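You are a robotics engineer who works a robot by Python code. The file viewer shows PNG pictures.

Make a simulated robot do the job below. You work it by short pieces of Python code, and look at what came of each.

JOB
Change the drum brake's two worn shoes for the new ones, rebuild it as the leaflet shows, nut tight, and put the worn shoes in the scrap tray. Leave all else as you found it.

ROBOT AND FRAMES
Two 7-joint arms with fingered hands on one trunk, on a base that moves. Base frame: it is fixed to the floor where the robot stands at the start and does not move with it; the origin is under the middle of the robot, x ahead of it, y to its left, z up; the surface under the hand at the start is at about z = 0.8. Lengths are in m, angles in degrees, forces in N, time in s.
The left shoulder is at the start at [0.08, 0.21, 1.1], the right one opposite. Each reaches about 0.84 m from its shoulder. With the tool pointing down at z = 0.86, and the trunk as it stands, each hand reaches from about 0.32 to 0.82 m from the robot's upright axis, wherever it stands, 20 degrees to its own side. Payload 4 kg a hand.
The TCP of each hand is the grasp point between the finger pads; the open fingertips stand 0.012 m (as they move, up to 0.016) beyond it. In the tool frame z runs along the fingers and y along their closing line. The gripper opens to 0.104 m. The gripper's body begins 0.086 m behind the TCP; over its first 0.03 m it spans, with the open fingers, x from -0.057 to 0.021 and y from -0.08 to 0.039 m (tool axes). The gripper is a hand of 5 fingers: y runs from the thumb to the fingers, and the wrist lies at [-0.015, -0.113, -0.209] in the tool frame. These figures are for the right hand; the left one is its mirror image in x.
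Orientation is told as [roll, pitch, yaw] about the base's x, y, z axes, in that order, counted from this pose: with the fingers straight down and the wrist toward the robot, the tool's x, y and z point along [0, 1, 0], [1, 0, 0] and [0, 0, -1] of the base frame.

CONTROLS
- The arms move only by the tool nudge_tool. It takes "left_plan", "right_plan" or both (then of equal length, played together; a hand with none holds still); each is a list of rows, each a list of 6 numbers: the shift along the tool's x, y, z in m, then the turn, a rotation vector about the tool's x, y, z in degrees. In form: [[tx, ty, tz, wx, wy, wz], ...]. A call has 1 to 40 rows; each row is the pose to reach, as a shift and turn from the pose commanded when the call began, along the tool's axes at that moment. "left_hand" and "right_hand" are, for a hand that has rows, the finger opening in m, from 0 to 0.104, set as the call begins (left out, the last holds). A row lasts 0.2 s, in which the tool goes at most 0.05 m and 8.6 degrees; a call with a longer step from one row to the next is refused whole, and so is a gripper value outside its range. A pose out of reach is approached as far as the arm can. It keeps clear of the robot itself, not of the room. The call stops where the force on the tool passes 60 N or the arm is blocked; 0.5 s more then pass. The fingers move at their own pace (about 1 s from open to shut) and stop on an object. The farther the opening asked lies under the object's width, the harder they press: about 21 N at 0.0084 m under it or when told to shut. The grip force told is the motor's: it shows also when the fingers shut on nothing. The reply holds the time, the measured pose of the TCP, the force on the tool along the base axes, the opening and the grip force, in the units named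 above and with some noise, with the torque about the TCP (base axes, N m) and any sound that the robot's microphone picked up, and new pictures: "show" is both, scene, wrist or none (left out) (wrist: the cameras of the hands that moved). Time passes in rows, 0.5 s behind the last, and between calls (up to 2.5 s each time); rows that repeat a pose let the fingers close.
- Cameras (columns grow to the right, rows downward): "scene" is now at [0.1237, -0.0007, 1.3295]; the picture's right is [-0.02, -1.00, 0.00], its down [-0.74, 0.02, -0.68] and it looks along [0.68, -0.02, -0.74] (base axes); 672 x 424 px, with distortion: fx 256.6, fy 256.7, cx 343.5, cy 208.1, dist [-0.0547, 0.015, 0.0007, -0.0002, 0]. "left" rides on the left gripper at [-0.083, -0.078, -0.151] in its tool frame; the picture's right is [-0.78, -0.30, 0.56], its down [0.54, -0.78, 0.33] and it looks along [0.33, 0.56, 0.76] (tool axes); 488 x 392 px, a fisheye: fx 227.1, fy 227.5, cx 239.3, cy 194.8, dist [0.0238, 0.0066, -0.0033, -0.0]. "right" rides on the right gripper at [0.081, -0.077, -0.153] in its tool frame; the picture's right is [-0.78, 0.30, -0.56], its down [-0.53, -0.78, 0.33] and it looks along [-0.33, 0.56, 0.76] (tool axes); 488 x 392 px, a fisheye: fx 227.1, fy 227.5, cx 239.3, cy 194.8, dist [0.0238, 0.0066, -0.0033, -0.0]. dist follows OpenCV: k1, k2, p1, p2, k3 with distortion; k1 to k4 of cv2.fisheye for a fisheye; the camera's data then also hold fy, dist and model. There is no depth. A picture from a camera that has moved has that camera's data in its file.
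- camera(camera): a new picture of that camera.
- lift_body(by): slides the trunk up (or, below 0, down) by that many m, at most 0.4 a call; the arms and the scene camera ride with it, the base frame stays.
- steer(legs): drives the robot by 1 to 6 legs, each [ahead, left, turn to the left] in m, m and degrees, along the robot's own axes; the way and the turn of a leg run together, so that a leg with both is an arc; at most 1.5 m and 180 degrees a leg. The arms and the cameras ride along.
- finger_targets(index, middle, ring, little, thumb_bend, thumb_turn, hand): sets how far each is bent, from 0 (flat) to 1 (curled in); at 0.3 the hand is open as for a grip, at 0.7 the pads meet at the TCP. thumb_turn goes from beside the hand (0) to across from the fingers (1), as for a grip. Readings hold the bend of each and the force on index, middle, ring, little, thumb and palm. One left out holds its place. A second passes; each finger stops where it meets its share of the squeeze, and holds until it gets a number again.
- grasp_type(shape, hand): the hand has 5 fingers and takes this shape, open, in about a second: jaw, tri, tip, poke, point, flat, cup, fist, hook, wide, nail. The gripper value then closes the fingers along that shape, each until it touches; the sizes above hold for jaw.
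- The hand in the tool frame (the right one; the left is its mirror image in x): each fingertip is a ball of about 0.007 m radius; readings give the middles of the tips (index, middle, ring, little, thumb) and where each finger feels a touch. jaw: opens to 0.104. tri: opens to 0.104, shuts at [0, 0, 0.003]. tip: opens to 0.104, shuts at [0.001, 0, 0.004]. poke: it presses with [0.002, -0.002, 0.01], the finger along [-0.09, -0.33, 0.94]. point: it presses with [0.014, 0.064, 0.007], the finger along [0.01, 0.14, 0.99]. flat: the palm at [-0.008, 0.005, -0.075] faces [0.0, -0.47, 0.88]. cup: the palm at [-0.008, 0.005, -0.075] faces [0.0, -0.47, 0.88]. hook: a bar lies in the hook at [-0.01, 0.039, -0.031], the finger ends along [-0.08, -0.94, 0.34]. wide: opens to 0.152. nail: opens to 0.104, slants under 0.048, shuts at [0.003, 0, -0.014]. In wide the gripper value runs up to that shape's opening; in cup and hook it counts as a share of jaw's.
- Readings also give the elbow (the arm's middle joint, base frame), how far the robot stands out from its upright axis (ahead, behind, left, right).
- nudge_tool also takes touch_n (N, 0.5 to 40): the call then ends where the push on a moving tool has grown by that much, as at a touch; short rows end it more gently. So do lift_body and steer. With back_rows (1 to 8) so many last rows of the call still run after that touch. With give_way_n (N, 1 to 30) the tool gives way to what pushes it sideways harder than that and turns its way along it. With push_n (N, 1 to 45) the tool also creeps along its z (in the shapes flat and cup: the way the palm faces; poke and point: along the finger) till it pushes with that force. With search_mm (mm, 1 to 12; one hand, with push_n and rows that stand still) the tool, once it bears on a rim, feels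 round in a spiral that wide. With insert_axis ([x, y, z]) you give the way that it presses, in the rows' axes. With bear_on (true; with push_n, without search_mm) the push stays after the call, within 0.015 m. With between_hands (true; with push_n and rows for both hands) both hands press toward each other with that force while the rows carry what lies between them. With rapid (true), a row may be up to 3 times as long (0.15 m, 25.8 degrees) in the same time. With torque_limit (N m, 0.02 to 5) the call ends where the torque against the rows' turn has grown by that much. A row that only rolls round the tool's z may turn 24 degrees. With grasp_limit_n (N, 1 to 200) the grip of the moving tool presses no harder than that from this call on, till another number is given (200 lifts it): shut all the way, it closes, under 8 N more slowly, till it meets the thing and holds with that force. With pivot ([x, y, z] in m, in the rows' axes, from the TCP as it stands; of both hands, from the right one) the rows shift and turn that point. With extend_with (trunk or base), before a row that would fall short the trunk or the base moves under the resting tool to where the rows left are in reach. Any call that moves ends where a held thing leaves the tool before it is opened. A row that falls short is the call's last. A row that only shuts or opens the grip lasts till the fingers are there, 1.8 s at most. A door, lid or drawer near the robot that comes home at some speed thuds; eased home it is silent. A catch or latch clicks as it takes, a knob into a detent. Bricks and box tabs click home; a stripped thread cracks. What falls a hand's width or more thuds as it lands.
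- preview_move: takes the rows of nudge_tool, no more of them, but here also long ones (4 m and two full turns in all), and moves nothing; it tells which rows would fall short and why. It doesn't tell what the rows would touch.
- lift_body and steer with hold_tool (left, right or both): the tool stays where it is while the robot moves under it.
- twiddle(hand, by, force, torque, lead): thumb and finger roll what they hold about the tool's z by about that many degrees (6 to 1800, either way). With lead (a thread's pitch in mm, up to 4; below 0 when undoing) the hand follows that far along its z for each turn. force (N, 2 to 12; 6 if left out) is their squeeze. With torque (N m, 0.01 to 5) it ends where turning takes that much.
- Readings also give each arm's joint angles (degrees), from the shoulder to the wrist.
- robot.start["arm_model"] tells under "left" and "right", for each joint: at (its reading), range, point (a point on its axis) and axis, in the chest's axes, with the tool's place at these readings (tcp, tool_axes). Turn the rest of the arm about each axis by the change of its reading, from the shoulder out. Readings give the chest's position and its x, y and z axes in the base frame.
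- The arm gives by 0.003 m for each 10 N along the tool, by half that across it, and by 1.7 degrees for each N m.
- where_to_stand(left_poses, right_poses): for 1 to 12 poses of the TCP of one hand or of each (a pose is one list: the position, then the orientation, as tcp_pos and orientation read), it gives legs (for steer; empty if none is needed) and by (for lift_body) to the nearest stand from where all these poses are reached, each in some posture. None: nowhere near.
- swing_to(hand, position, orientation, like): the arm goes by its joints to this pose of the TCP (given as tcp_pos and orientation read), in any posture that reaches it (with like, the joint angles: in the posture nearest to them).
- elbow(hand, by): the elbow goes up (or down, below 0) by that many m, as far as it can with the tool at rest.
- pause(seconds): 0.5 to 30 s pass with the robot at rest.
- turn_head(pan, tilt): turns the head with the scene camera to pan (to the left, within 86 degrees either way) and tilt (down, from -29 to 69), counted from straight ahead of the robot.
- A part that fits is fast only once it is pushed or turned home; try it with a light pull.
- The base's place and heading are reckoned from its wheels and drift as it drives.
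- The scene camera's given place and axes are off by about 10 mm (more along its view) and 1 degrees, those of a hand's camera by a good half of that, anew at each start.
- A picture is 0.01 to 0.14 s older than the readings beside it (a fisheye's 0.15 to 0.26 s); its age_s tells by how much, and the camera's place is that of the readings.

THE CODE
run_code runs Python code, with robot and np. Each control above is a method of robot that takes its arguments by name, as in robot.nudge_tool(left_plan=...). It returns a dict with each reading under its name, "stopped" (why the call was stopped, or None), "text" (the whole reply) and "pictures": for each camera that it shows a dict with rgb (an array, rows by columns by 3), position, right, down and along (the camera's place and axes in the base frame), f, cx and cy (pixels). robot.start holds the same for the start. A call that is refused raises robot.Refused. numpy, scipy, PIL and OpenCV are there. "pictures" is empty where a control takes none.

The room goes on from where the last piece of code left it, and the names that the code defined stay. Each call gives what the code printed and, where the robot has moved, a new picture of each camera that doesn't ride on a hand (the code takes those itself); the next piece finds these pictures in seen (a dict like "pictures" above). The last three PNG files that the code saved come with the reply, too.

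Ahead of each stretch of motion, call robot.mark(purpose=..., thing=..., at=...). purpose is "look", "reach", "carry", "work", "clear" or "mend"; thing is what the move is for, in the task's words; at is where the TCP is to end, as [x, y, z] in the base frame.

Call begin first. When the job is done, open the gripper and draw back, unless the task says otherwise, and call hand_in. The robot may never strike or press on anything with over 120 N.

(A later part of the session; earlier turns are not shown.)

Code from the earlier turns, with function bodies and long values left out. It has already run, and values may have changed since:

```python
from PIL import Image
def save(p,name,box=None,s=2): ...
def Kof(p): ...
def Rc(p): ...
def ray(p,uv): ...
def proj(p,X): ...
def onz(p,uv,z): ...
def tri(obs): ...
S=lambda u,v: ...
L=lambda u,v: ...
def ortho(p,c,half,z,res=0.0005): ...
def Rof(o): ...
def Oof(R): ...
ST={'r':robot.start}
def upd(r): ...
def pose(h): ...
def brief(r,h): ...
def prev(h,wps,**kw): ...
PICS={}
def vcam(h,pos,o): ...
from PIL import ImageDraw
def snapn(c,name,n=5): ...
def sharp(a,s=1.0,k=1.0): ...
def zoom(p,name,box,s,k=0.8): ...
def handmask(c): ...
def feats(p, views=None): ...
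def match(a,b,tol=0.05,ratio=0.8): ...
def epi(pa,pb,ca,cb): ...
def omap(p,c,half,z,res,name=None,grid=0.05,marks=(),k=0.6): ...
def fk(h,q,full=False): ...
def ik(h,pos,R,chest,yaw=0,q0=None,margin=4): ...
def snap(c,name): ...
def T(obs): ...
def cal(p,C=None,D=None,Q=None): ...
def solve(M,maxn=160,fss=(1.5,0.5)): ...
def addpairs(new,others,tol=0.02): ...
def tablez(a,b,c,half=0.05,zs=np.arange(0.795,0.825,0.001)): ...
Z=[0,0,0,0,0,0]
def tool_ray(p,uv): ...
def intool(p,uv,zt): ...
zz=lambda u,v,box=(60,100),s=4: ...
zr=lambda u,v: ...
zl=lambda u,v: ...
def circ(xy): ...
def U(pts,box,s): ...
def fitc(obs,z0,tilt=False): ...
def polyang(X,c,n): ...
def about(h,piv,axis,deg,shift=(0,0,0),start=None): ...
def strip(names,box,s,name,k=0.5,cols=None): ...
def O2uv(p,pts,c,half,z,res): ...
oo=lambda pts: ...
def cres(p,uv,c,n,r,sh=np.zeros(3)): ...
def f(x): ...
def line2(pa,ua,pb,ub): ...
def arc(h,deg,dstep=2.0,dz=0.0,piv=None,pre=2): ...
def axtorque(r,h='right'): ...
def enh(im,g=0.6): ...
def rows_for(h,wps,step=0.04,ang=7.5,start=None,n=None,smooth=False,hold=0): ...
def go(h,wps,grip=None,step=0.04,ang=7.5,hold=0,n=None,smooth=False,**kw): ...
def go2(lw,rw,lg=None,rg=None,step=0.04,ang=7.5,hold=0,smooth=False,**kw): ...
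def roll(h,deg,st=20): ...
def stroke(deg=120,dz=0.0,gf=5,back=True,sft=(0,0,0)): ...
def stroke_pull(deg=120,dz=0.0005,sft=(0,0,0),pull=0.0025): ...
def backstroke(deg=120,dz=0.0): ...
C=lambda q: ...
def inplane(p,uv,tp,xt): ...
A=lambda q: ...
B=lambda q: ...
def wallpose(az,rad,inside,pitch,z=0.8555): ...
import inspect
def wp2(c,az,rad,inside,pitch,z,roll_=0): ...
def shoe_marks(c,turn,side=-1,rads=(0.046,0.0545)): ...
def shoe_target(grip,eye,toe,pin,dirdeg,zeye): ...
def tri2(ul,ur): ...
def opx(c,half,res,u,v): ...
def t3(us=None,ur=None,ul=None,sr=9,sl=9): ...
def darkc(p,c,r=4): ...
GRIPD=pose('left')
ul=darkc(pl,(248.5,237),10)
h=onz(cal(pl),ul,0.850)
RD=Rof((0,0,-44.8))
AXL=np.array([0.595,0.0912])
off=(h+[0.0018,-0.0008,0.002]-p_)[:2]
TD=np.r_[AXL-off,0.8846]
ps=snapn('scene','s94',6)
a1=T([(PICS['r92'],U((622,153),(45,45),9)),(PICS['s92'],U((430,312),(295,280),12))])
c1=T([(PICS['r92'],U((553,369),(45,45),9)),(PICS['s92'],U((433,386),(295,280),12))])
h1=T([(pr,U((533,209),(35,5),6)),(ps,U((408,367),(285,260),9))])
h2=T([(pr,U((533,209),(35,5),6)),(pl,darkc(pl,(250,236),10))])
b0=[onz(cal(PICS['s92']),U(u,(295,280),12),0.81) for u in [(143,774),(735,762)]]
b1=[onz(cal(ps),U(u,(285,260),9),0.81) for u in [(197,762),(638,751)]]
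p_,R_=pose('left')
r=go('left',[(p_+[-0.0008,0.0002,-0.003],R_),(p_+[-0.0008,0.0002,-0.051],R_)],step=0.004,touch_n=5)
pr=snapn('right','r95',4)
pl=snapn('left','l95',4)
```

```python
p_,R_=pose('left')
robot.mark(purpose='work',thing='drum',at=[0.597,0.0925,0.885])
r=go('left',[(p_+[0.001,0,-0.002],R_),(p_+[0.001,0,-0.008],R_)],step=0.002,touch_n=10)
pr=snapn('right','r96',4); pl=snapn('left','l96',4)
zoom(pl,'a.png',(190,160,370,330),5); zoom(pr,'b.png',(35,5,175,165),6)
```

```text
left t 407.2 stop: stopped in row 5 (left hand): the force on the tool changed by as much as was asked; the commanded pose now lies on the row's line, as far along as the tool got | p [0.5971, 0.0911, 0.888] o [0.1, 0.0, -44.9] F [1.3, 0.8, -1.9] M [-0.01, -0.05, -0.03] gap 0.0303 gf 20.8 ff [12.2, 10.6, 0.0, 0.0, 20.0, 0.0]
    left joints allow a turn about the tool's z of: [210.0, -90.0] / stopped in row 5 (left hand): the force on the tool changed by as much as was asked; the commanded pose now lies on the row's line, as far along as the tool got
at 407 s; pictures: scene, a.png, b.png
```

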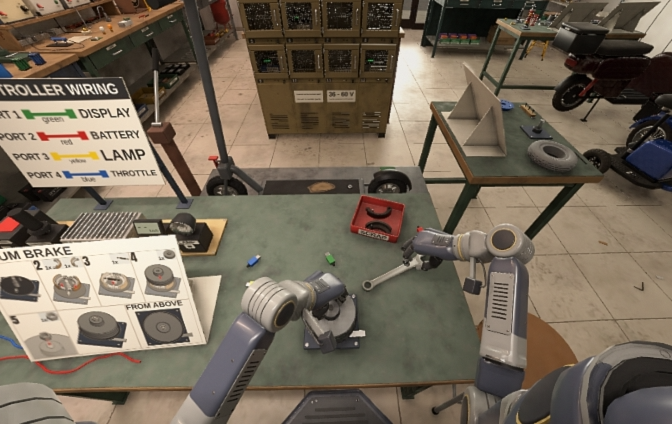

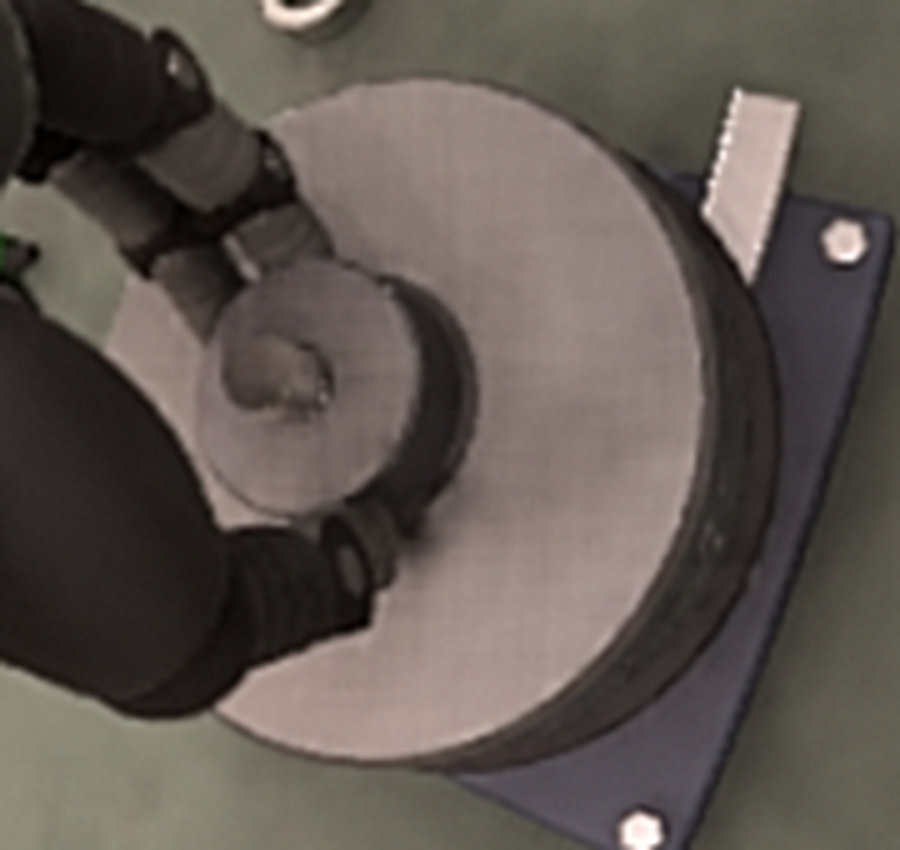

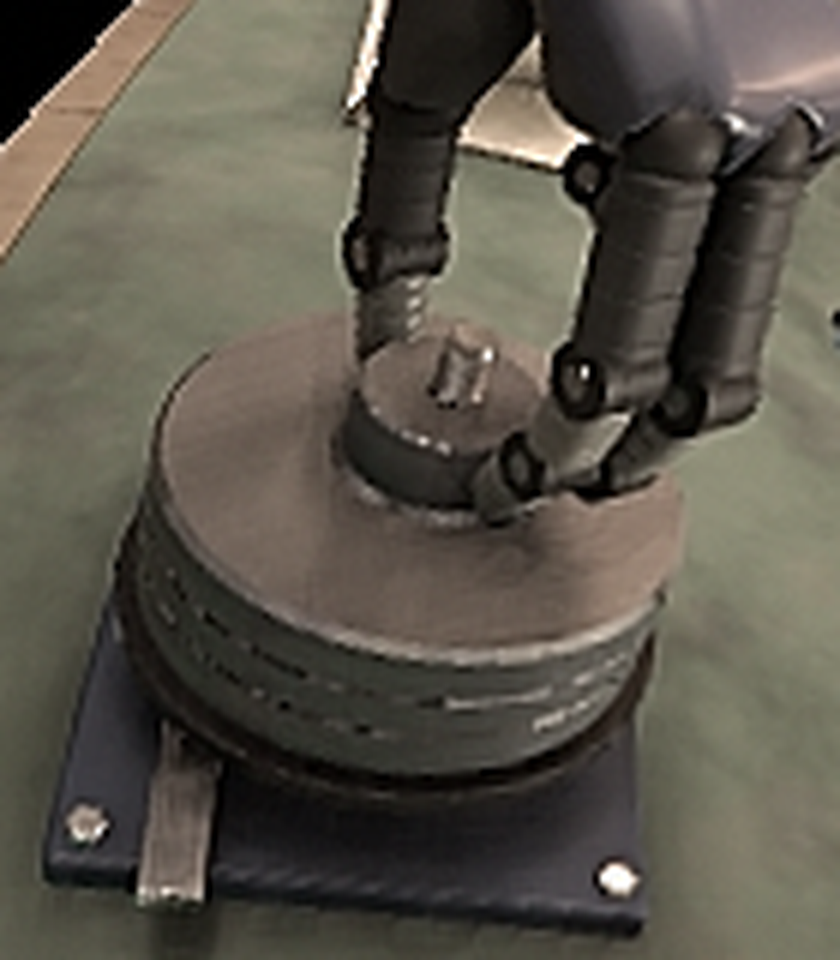

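```python
c0=np.array(pl['position'])
cand=[(np.linalg.norm(np.array(PICS[k]['position'])-c0),k) for k in PICS if k.startswith('left')]; cand.sort(); print(cand[:6])
for i,(d,k) in enumerate(cand[:2]):
    omap(PICS[k],(0.593,0.092),0.035,0.889,0.00008,'ab'[i]+'.png',grid=0.01); print(k,PICS[k]['position'])
omap(pl,(0.593,0.092),0.035,0.889,0.00008,'c.png',grid=0.01); print(c0)
```

```text
[(np.float64(0.01009009415218713), 'left46'), (np.float64(0.012792966817748106), 'left51'), (np.float64(0.023995416228938363), 'left50'), (np.float64(0.028311481769769598), 'left39'), (np.float64(0.02949813553430104), 'left40'), (np.float64(0.03140843835659456), 'left52')]
left46 [0.482  0.0795 1.035 ]
left51 [0.4902 0.0839 1.0291]
[0.4821 0.0893 1.0374]
at 407 s; pictures: a.png, b.png, c.png
```

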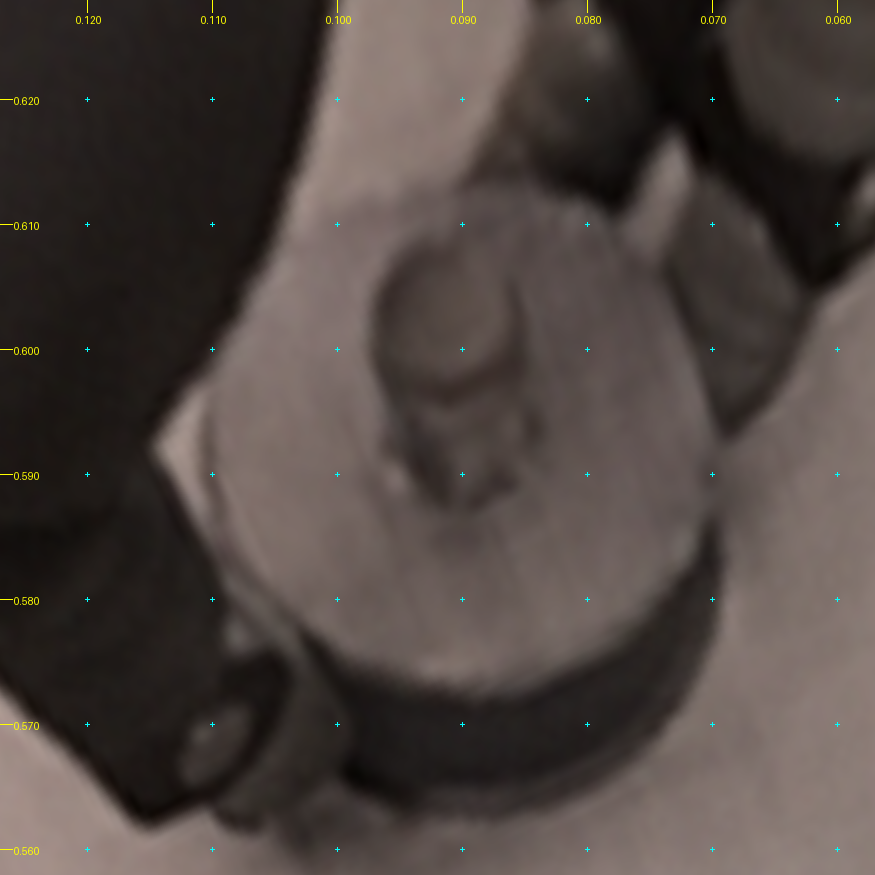

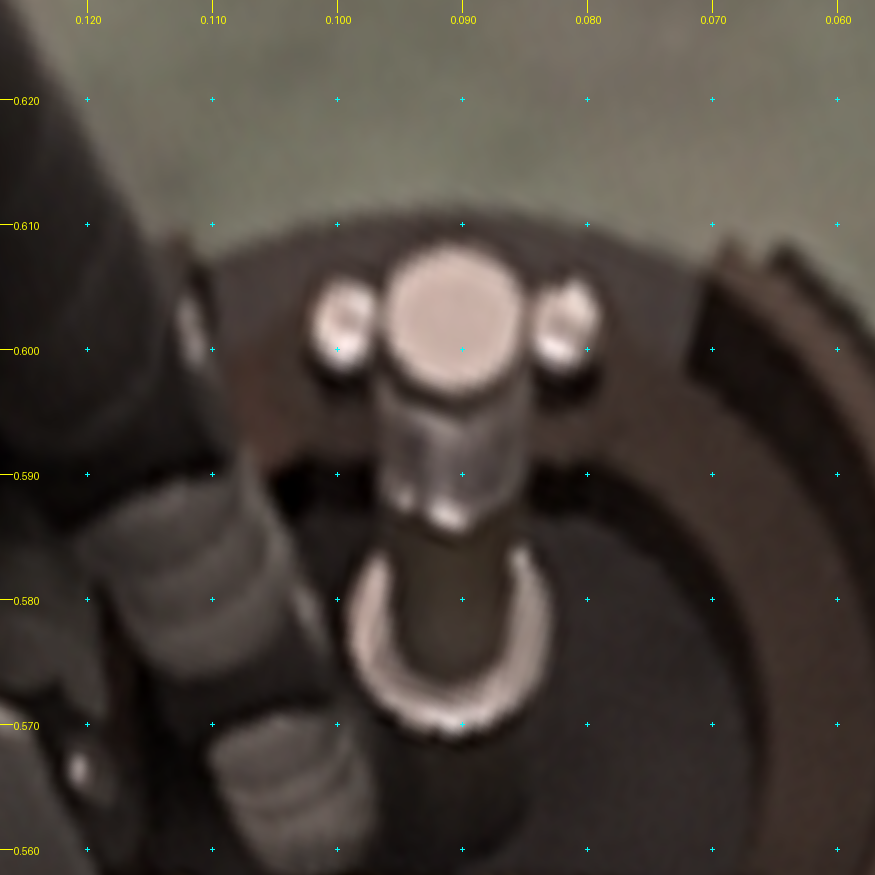

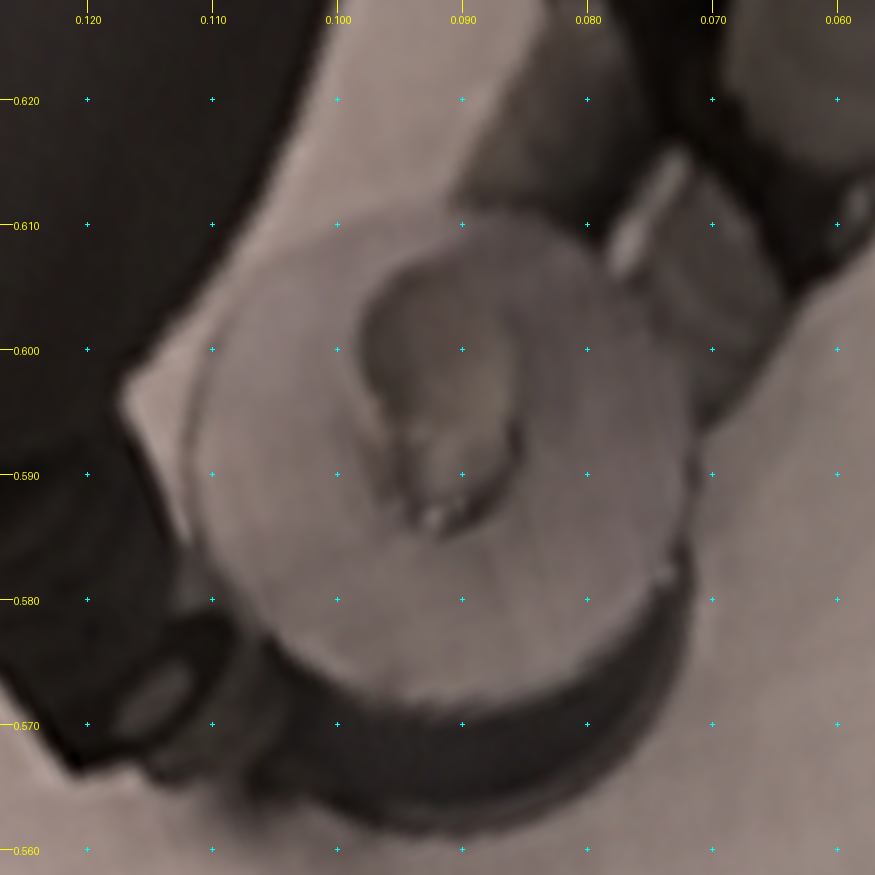

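```python
for i,k in enumerate(['l94','r80','r63']):
    omap(PICS[k],(0.63,0.236),0.02,0.809,0.00006,'abc'[i]+'.png',grid=0.01)
```

```text
at 407 s; pictures: a.png, b.png, c.png
```

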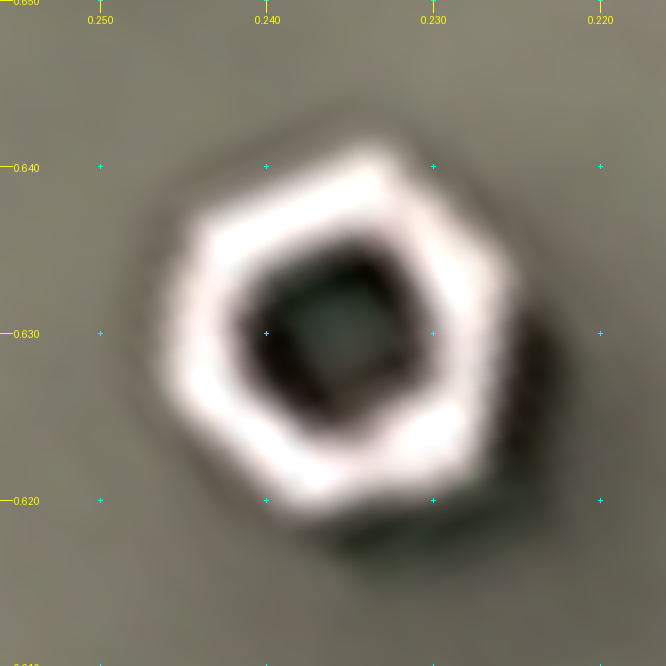

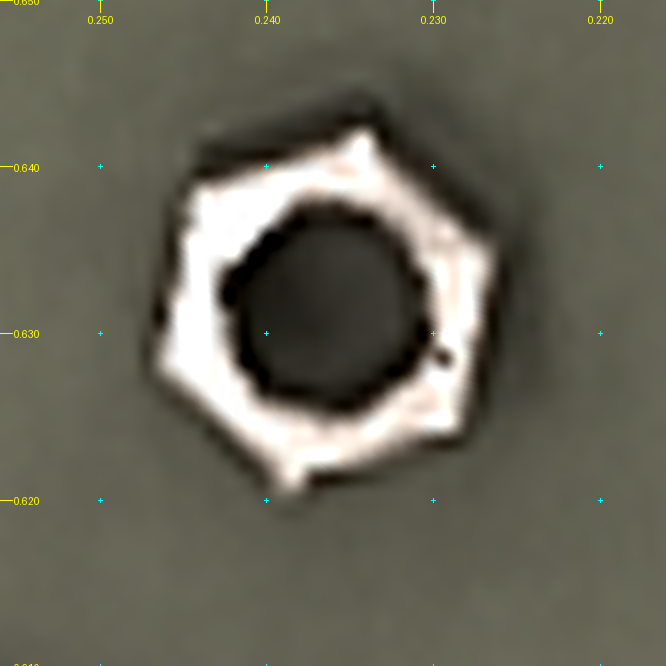

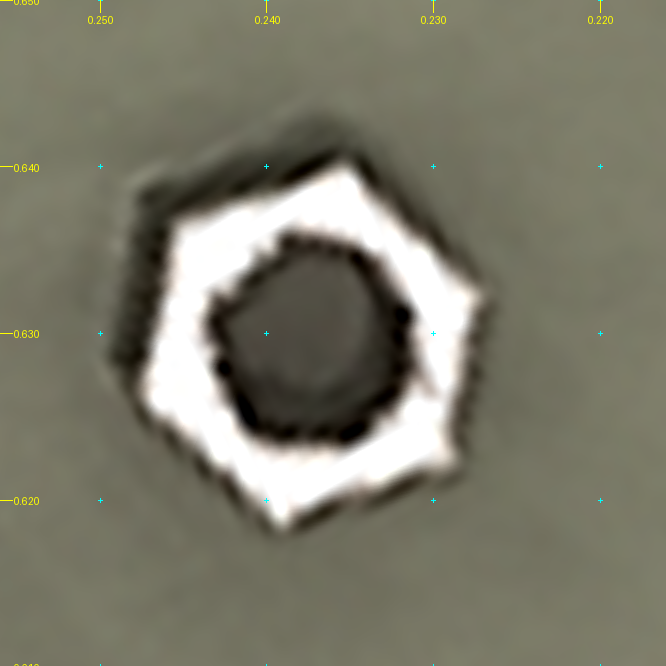

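```python
p_,R_=pose('left')
robot.mark(purpose='clear',thing='drum',at=[float(x) for x in p_+[0,0,0.035]])
r=upd(robot.nudge_tool(left_plan=[Z]*2,left_hand=0.056)); brief(r,'left')
GN=(np.array([0.6318,0.2349,0.8125]),Rof((0,0,-40)))
robot.mark(purpose='reach',thing='nut',at=[float(x) for x in GN[0]])
r=go('left',[(p_+[0,0,0.033],R_),((0.612,0.16,0.925),GN[1]),((0.63,0.225,0.885),GN[1]),(GN[0]+[0,0,0.045],GN[1])],step=0.03,smooth=True)
r=upd(robot.grasp_type(shape='tip',hand='left'))
r=go('left',[(GN[0]+[0,0,0.014],GN[1])],grip=0.03,step=0.007,hold=1)
print(r['left_fingertips'])
pl=snapn('left','l97',4); zoom(pl,'a.png',(190,170,330,300),6)
omap(pl,(0.63,0.236),0.03,0.809,0.00007,'b.png',grid=0.01,marks=[(0.63,0.2357)])
ps=snapn('scene','s97',4); zoom(ps,'c.png',(240,260,380,360),7)
```

```text
left t 408.7 stop: None | p [0.5962, 0.0923, 0.887] o [0.1, 0.1, -44.9] F [-0.3, 0.7, -0.2] M [-0.01, -0.01, 0.02] gap 0.0563 gf 0.0 ff [0.1, 0.0, 0.0, 0.1, 0.1, 0.0]
    left joints allow a turn about the tool's z of: [210.0, -90.0]
left t 411.4 stop: None | p [0.6322, 0.2359, 0.8595] o [0.0, -0.1, -40.3] F [0.0, -0.3, 0.6] M [0.0, 0.02, 0.02] gap 0.0565 gf 0.1 ff [0.1, 0.1, 0.0, 0.0, 0.0, 0.0]
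    left joints allow a turn about the tool's z of: [60.0, -120.0]
left t 414.0 stop: None | p [0.6311, 0.2334, 0.8249] o [0.0, 0.0, -40.0] F [-0.8, 0.1, 0.8] M [0.02, 0.0, 0.02] gap 0.0312 gf 0.0 ff [0.0, 0.0, 0.0, 0.0, 0.0, 0.0]
    left joints allow a turn about the tool's z of: [80.0, -120.0]
[[-0.0011, 0.0189, 0.0031], [0.0085, -0.004, -0.0475], [0.025, -0.0067, -0.0561], [0.0362, -0.0083, -0.0621], [0.0, -0.0204, 0.0035]]
at 414 s; pictures: scene, a.png, b.png, c.png
```

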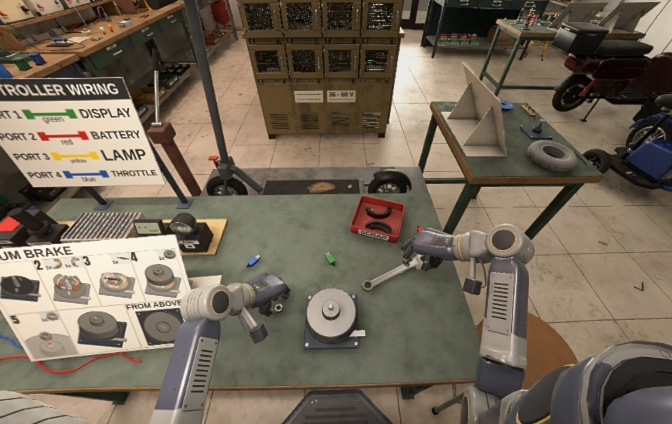

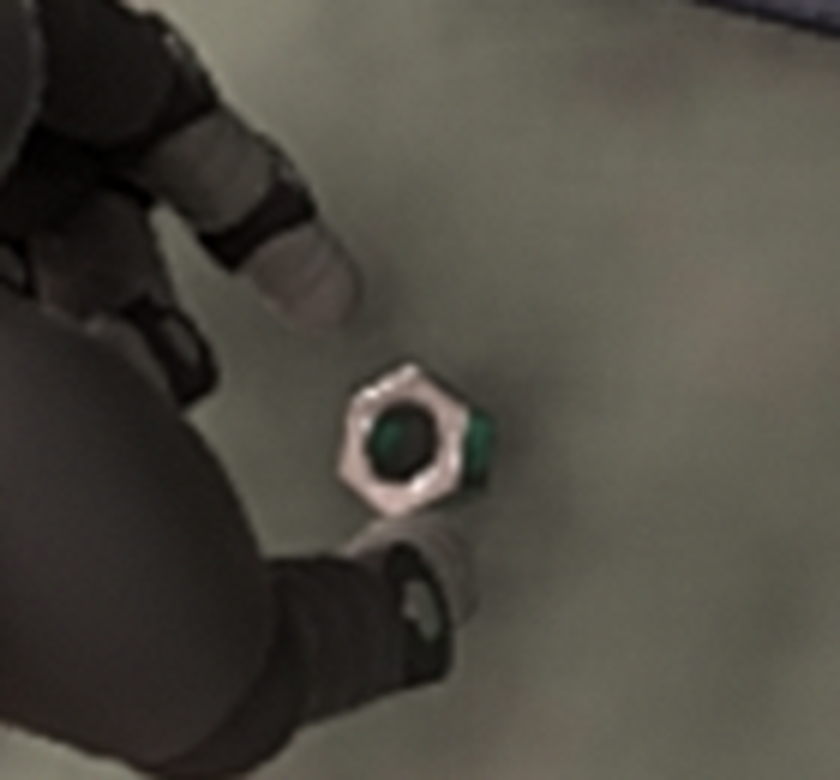

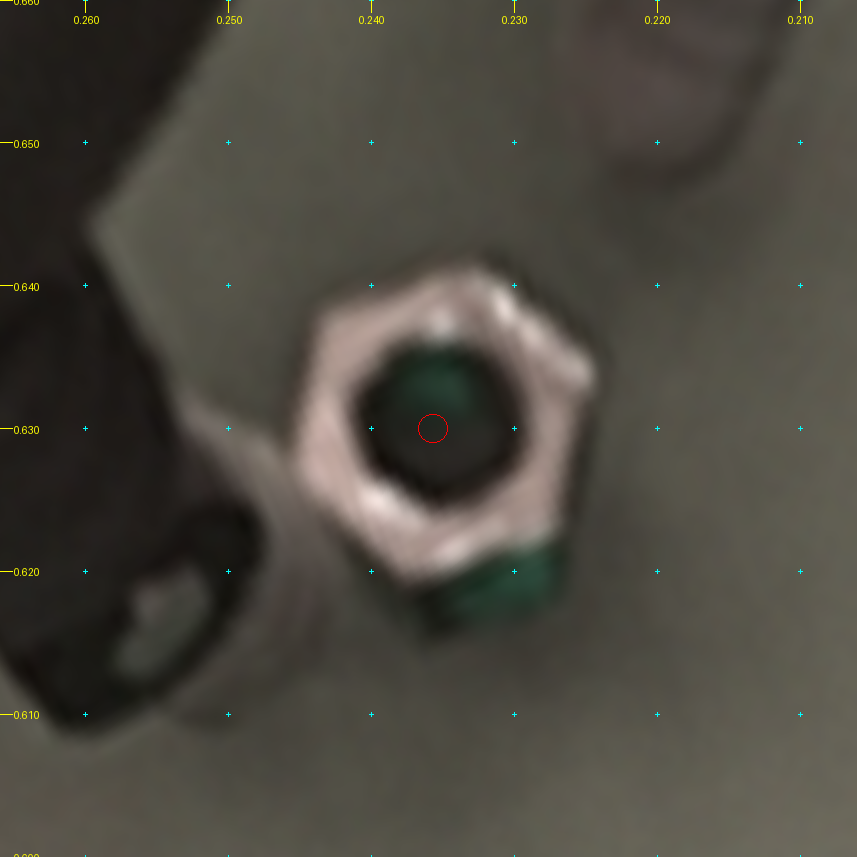

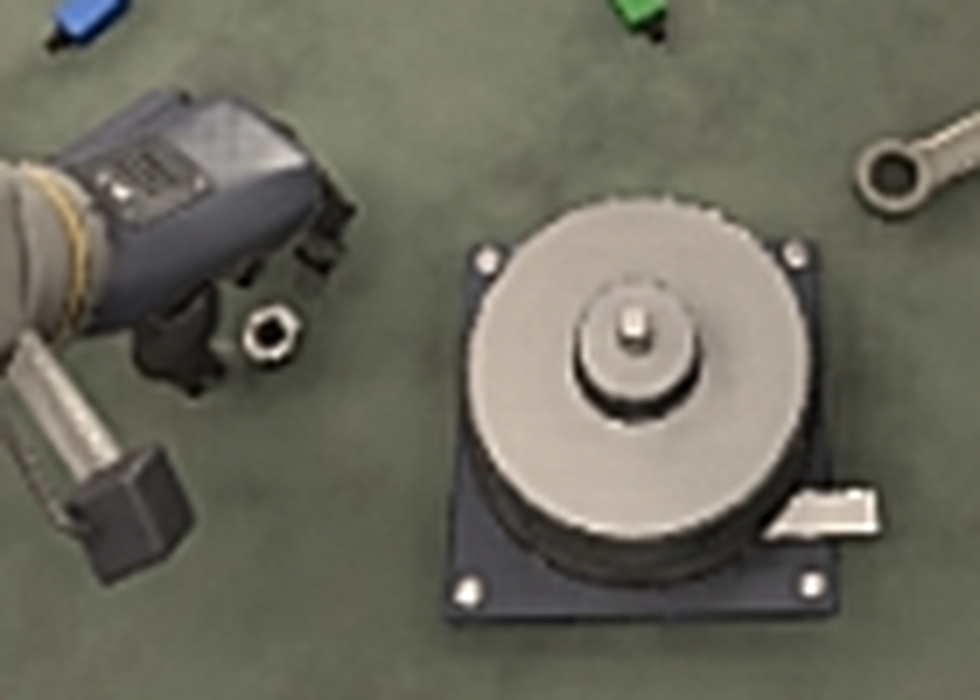

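```python
GN=(np.array([0.6322,0.2346,0.8118]),Rof((0,0,-40)))
r=go('left',[GN],step=0.004,touch_n=2.5,hold=1)
r=upd(robot.nudge_tool(left_plan=[Z]*6,left_hand=0.008,grasp_limit_n=6)); brief(r,'left'); print(r['left_fingertips'],r['left_touch'])
pl=snapn('left','l98',3); zoom(pl,'a.png',(190,170,330,300),6)
GRIPN=pose('left')
```

```text
left t 415.1 stop: None | p [0.6337, 0.234, 0.8126] o [0.0, 0.0, -40.0] F [0.0, -0.7, 0.2] M [-0.01, 0.0, -0.04] gap 0.0291 gf 0.0 ff [0.6, 0.0, 0.1, 0.0, 0.0, 0.0]
    left joints allow a turn about the tool's z of: [80.0, -130.0]
left t 417.4 stop: None | p [0.6336, 0.2344, 0.8123] o [0.0, 0.0, -40.0] F [-0.6, -0.2, 0.0] M [0.02, 0.01, 0.0] gap 0.0199 gf 6.0 ff [4.8, 0.0, 0.0, 0.0, 4.7, 0.1]
    left joints allow a turn about the tool's z of: [80.0, -130.0]
[[-0.001, 0.016, 0.0031], [0.0083, -0.0011, -0.0583], [0.0244, -0.0048, -0.0656], [0.0366, -0.006, -0.0693], [-0.0003, -0.0142, 0.0021]] [[-0.0001, 0.0109, 0.0035], None, None, None, [-0.0012, -0.0083, 0.0013]]
at 417 s; pictures: scene, a.png
```

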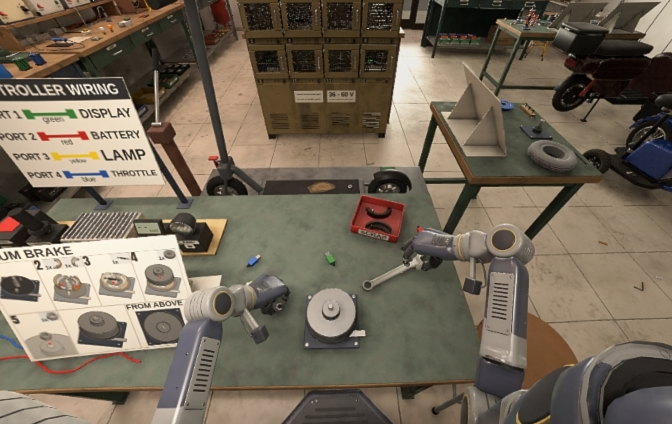

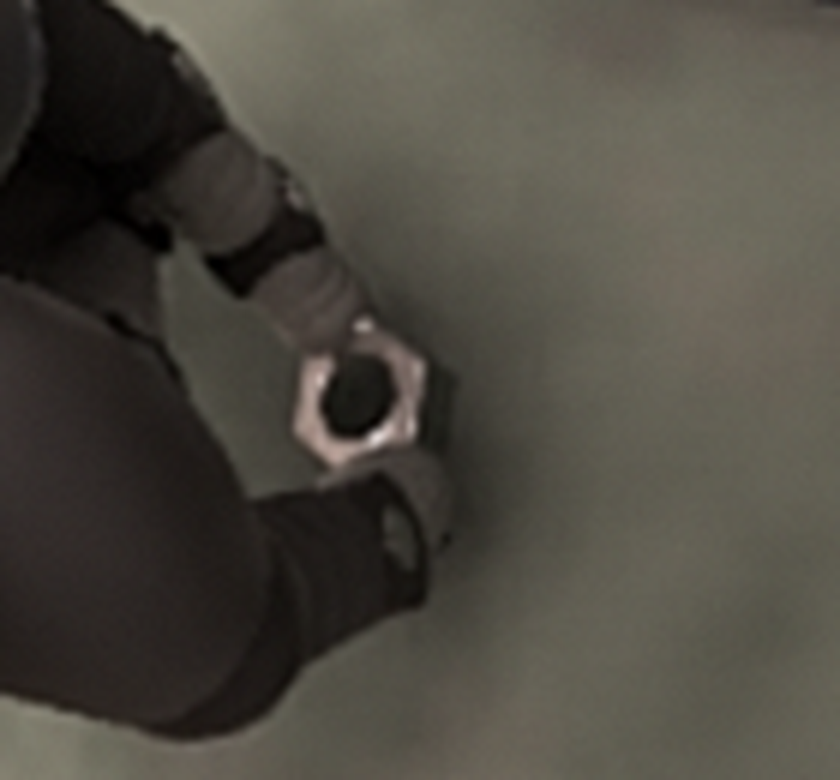

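```python
p_,R_=pose('left'); RN=Rof((0,0,10))
TN=np.array([0.5943,0.091,0.9215])
robot.mark(purpose='carry',thing='nut',at=[0.5943,0.091,0.911])
r=go('left',[(p_+[0,0,0.025],R_),((0.625,0.205,0.91),Rof((0,0,-25))),((0.60,0.12,0.94),Rof((0,0,2))),(TN+[0,0,0.012],RN),(TN,RN)],step=0.022,smooth=True,hold=1)
print(r['left_fingertips'],r['left_touch'])
pr=snapn('right','r99',6); pl=snapn('left','l99',4); ps=snapn('scene','s99',4)
bl=(215,195,295,275); br=(90,35,140,85)
zoom(pl,'a.png',bl,11); zoom(pr,'b.png',br,18); zoom(ps,'c.png',(295,270,365,340),12)
```

```text
left t 420.6 stop: None | p [0.5956, 0.0918, 0.922] o [0.3, 0.2, 10.1] F [0.1, -0.1, -0.4] M [0.0, 0.01, -0.01] gap 0.0197 gf 5.7 ff [4.8, 0.0, 0.1, 0.0, 4.8, 0.0]
    left joints allow a turn about the tool's z of: [270.0, -20.0]
[[0.0, 0.0166, 0.0036], [0.0083, -0.0011, -0.0583], [0.0244, -0.0048, -0.0656], [0.0366, -0.006, -0.0693], [-0.0003, -0.0142, 0.0021]] [[-0.0009, 0.011, 0.0035], None, None, None, [-0.0008, -0.0079, 0.0014]]
at 421 s; pictures: scene, a.png, b.png, c.png
```

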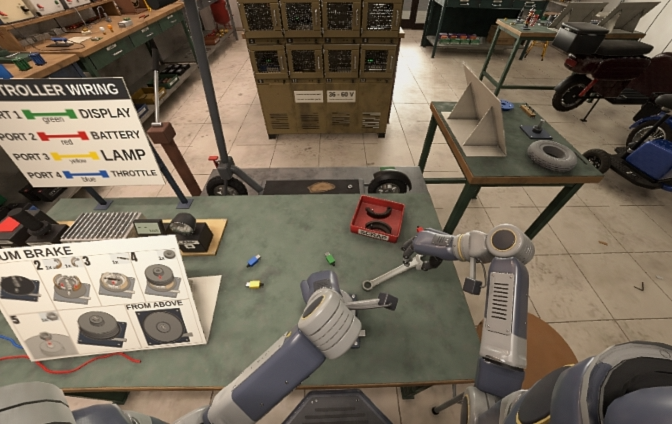

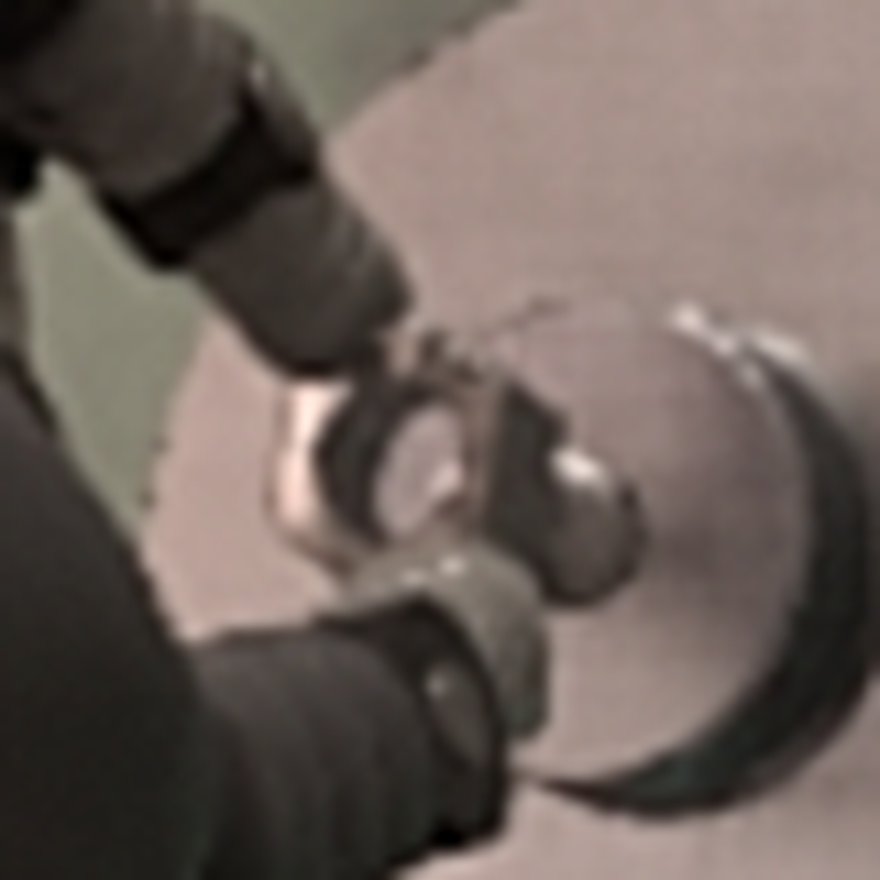

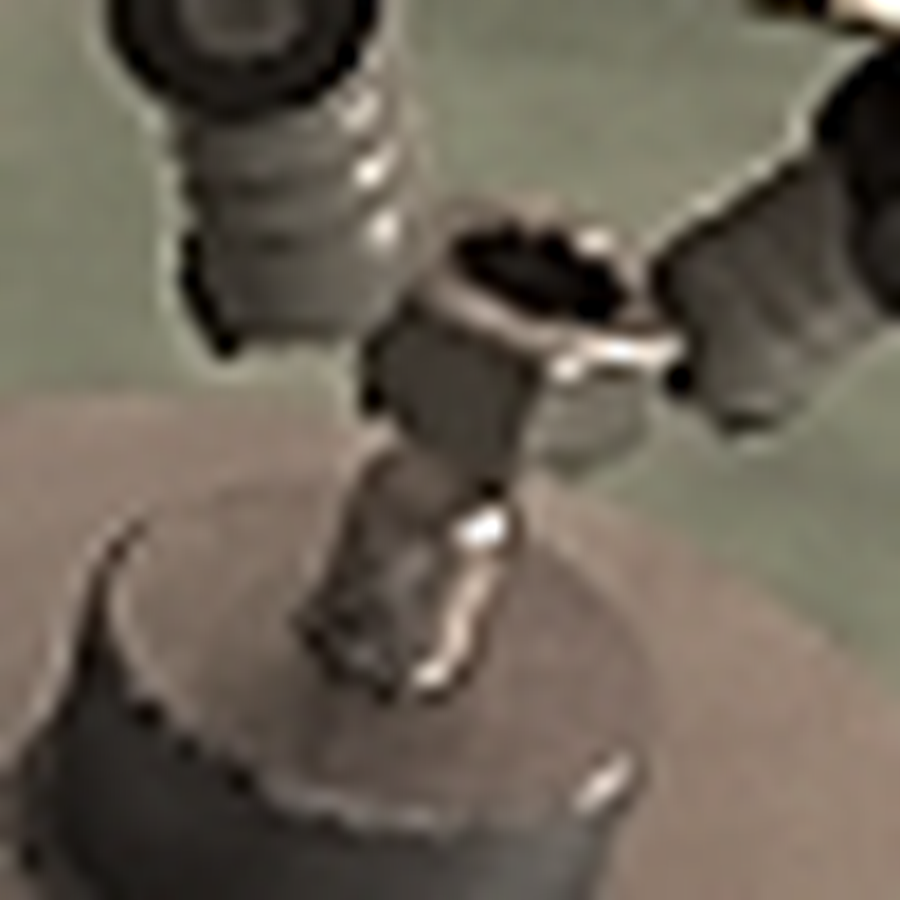

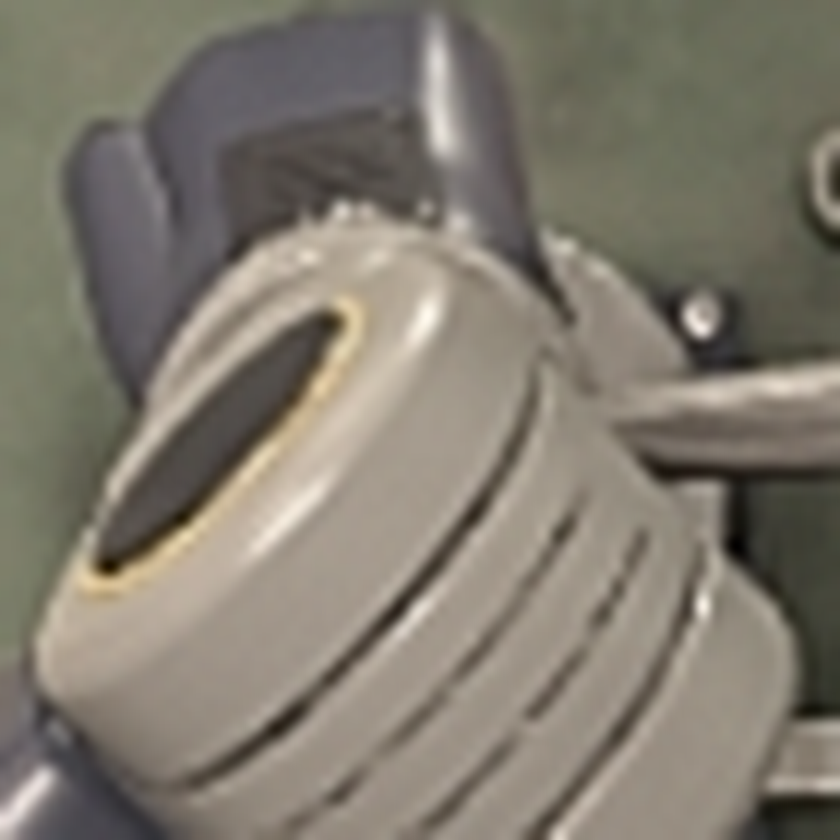

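```python
def overlay(p,box,s,curves,name):
    im=Image.fromarray(sharp(p['rgb'],1.0,0.8)).crop(box); im=im.resize((im.width*s,im.height*s),Image.LANCZOS); d=ImageDraw.Draw(im); q=cal(p)
    for C,col in curves:
        uv=[(np.array(proj(q,np.array(x)))-box[:2]+.5)*s-.5 for x in C]
        d.line([tuple(u) for u in uv],fill=col,width=1)
    im.save(name)
def ring(c,r,n=36,a0=0,R=np.eye(3)): return [np.array(c)+R@np.array([r*np.cos(a),r*np.sin(a),0]) for a in np.radians(a0)+np.linspace(0,2*np.pi,n+1)]
def nutw(c,a0,R=np.eye(3),col='cyan'):
    c=np.array(c); t=ring(c,0.01097,6,a0,R); b=ring(c-R@[0,0,0.0095],0.01097,6,a0,R)
    return [(t,col),(b,'blue'),(ring(c,0.006,24,0,R),col)]+[([t[i],b[i]],'blue') for i in range(6)]
n1=T([(pl,U((392,462),bl,11)),(pr,U((540,275),br,18))]); hb=T([(pl,U((583,540),bl,11)),(pr,U((381,640),br,18))]); print(n1,hb)
cv=nutw(n1[0],40)+[(ring(hb[0],0.020),'red'),(ring(hb[0],0.006),'red'),(ring(hb[0]+[0,0,0.013],0.0055),'red')]
overlay(pl,bl,11,cv,'a.png'); overlay(pr,br,18,cv,'b.png')
```

```text
(array([0.5931, 0.0877, 0.9212]), [array([0.1, 0.1]), array([ 0.1, -0. ])]) (array([0.5919, 0.0883, 0.8909]), [array([0.2, 0.4]), array([ 0.3, -0. ])])
at 421 s; pictures: a.png, b.png
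```

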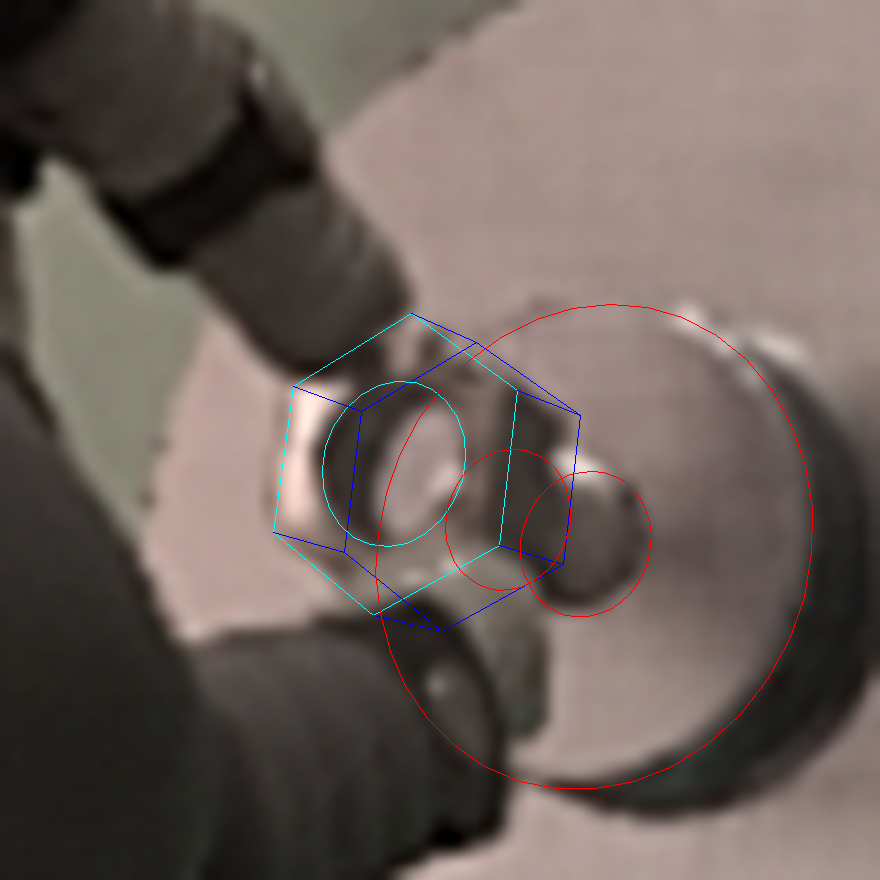

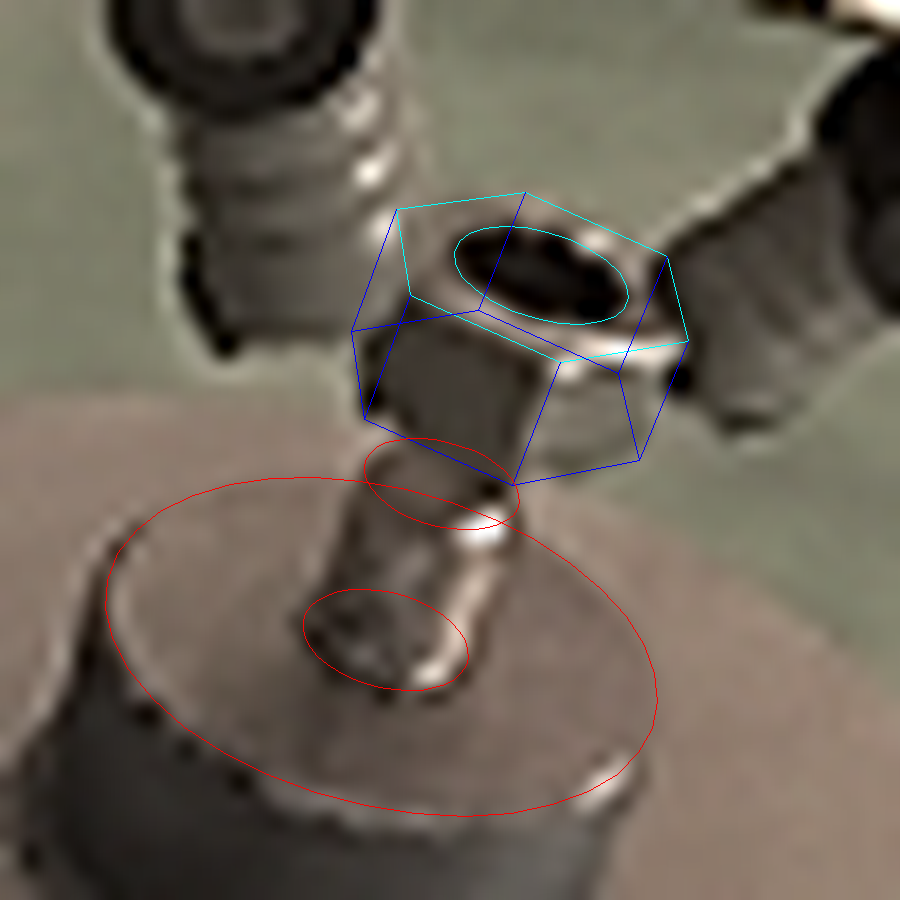

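```python
p_,R_=pose('left')
r=go('left',[(p_+[-0.0012,0.0006,-0.003],R_),(p_+[-0.0012,0.0006,-0.015],R_)],step=0.002,touch_n=2.5)
print(r['left_fingertips'],r['left_touch'])
pr=snapn('right','r100',6); pl=snapn('left','l100',4)
zoom(pl,'a.png',bl,11); zoom(pr,'b.png',br,18)
```

```text
left t 422.9 stop: stopped in row 8 (left hand): the force on the tool changed by as much as was asked; the commanded pose now lies on the row's line, as far along as the tool got | p [0.5933, 0.0915, 0.9098] o [0.3, 0.2, 10.0] F [0.5, -0.7, 0.1] M [0.0, 0.0, -0.01] gap 0.0178 gf 5.6 ff [4.8, 0.0, 0.1, 0.0, 4.3, 0.0]
    left joints allow a turn about the tool's z of: [270.0, -30.0] / stopped in row 8 (left hand): the force on the tool changed by as much as was asked; the commanded pose now lies on the row's line, as far along as the tool got
[[0.0002, 0.0152, 0.0034], [0.0083, -0.0011, -0.0583], [0.0248, -0.0038, -0.0654], [0.0366, -0.006, -0.0693], [0.0003, -0.0147, 0.0026]] [[0.0008, 0.01, 0.0016], None, None, None, [0.0004, -0.0091, 0.0031]]
at 423 s; pictures: scene, a.png, b.png
```

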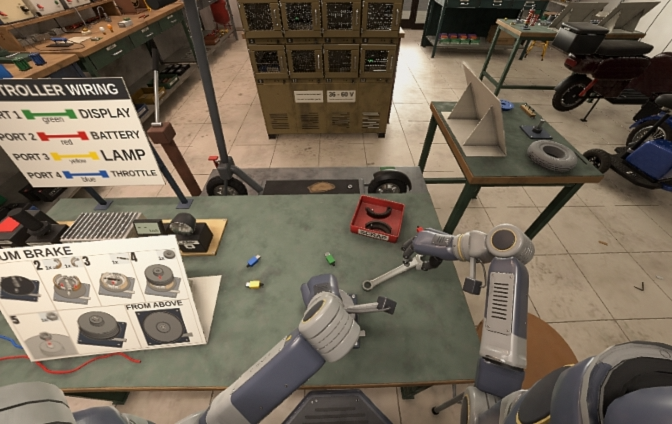

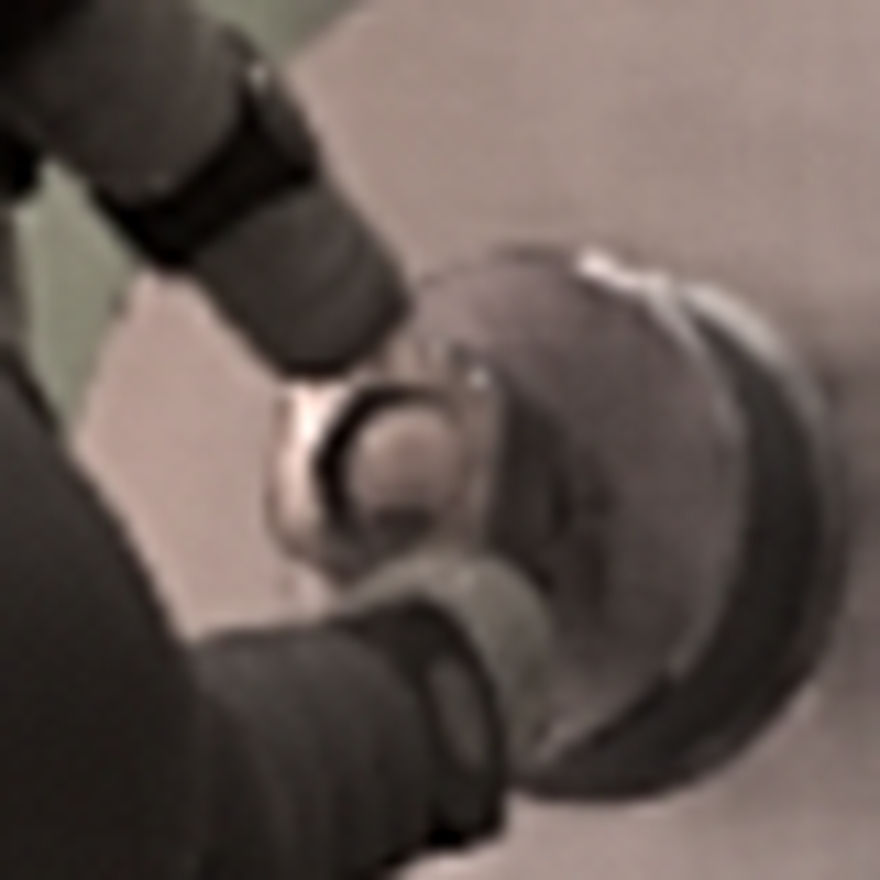

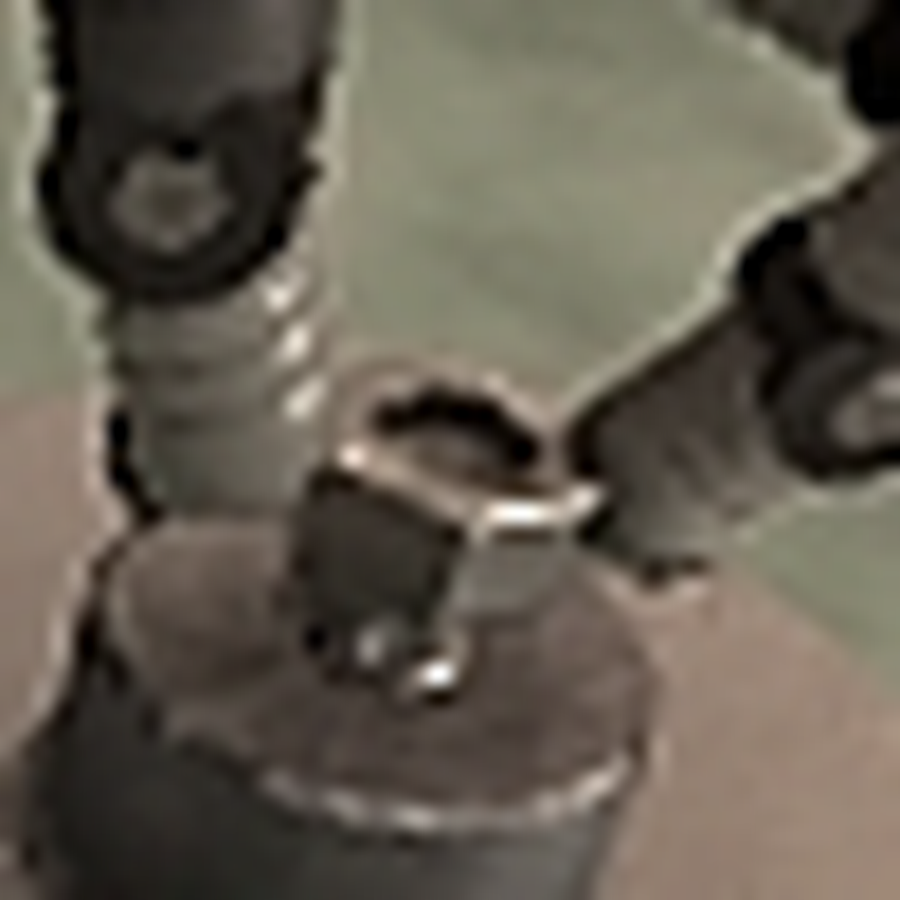

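```python
n1=T([(pl,U((390,462),bl,11)),(pr,U((456,437),br,18))]); print(n1)
for d in (120,180):
    rr=robot.preview_move(left_plan=roll('left',-d)); print(d,rr['text'][:300])
print(ST['r']['left_elbow'],ST['r']['left_joint angles'])
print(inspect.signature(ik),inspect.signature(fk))
```

```text
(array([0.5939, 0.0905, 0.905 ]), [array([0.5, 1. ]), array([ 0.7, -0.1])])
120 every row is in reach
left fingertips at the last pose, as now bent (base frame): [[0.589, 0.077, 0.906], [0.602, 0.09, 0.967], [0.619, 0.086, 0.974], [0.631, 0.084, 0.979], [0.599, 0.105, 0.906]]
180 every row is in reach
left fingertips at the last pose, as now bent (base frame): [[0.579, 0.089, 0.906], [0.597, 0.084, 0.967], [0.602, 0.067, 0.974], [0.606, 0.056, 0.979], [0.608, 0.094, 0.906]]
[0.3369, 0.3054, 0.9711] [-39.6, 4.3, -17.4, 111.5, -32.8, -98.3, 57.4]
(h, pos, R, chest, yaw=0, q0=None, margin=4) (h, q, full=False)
at 423 s; pictures: scene
```

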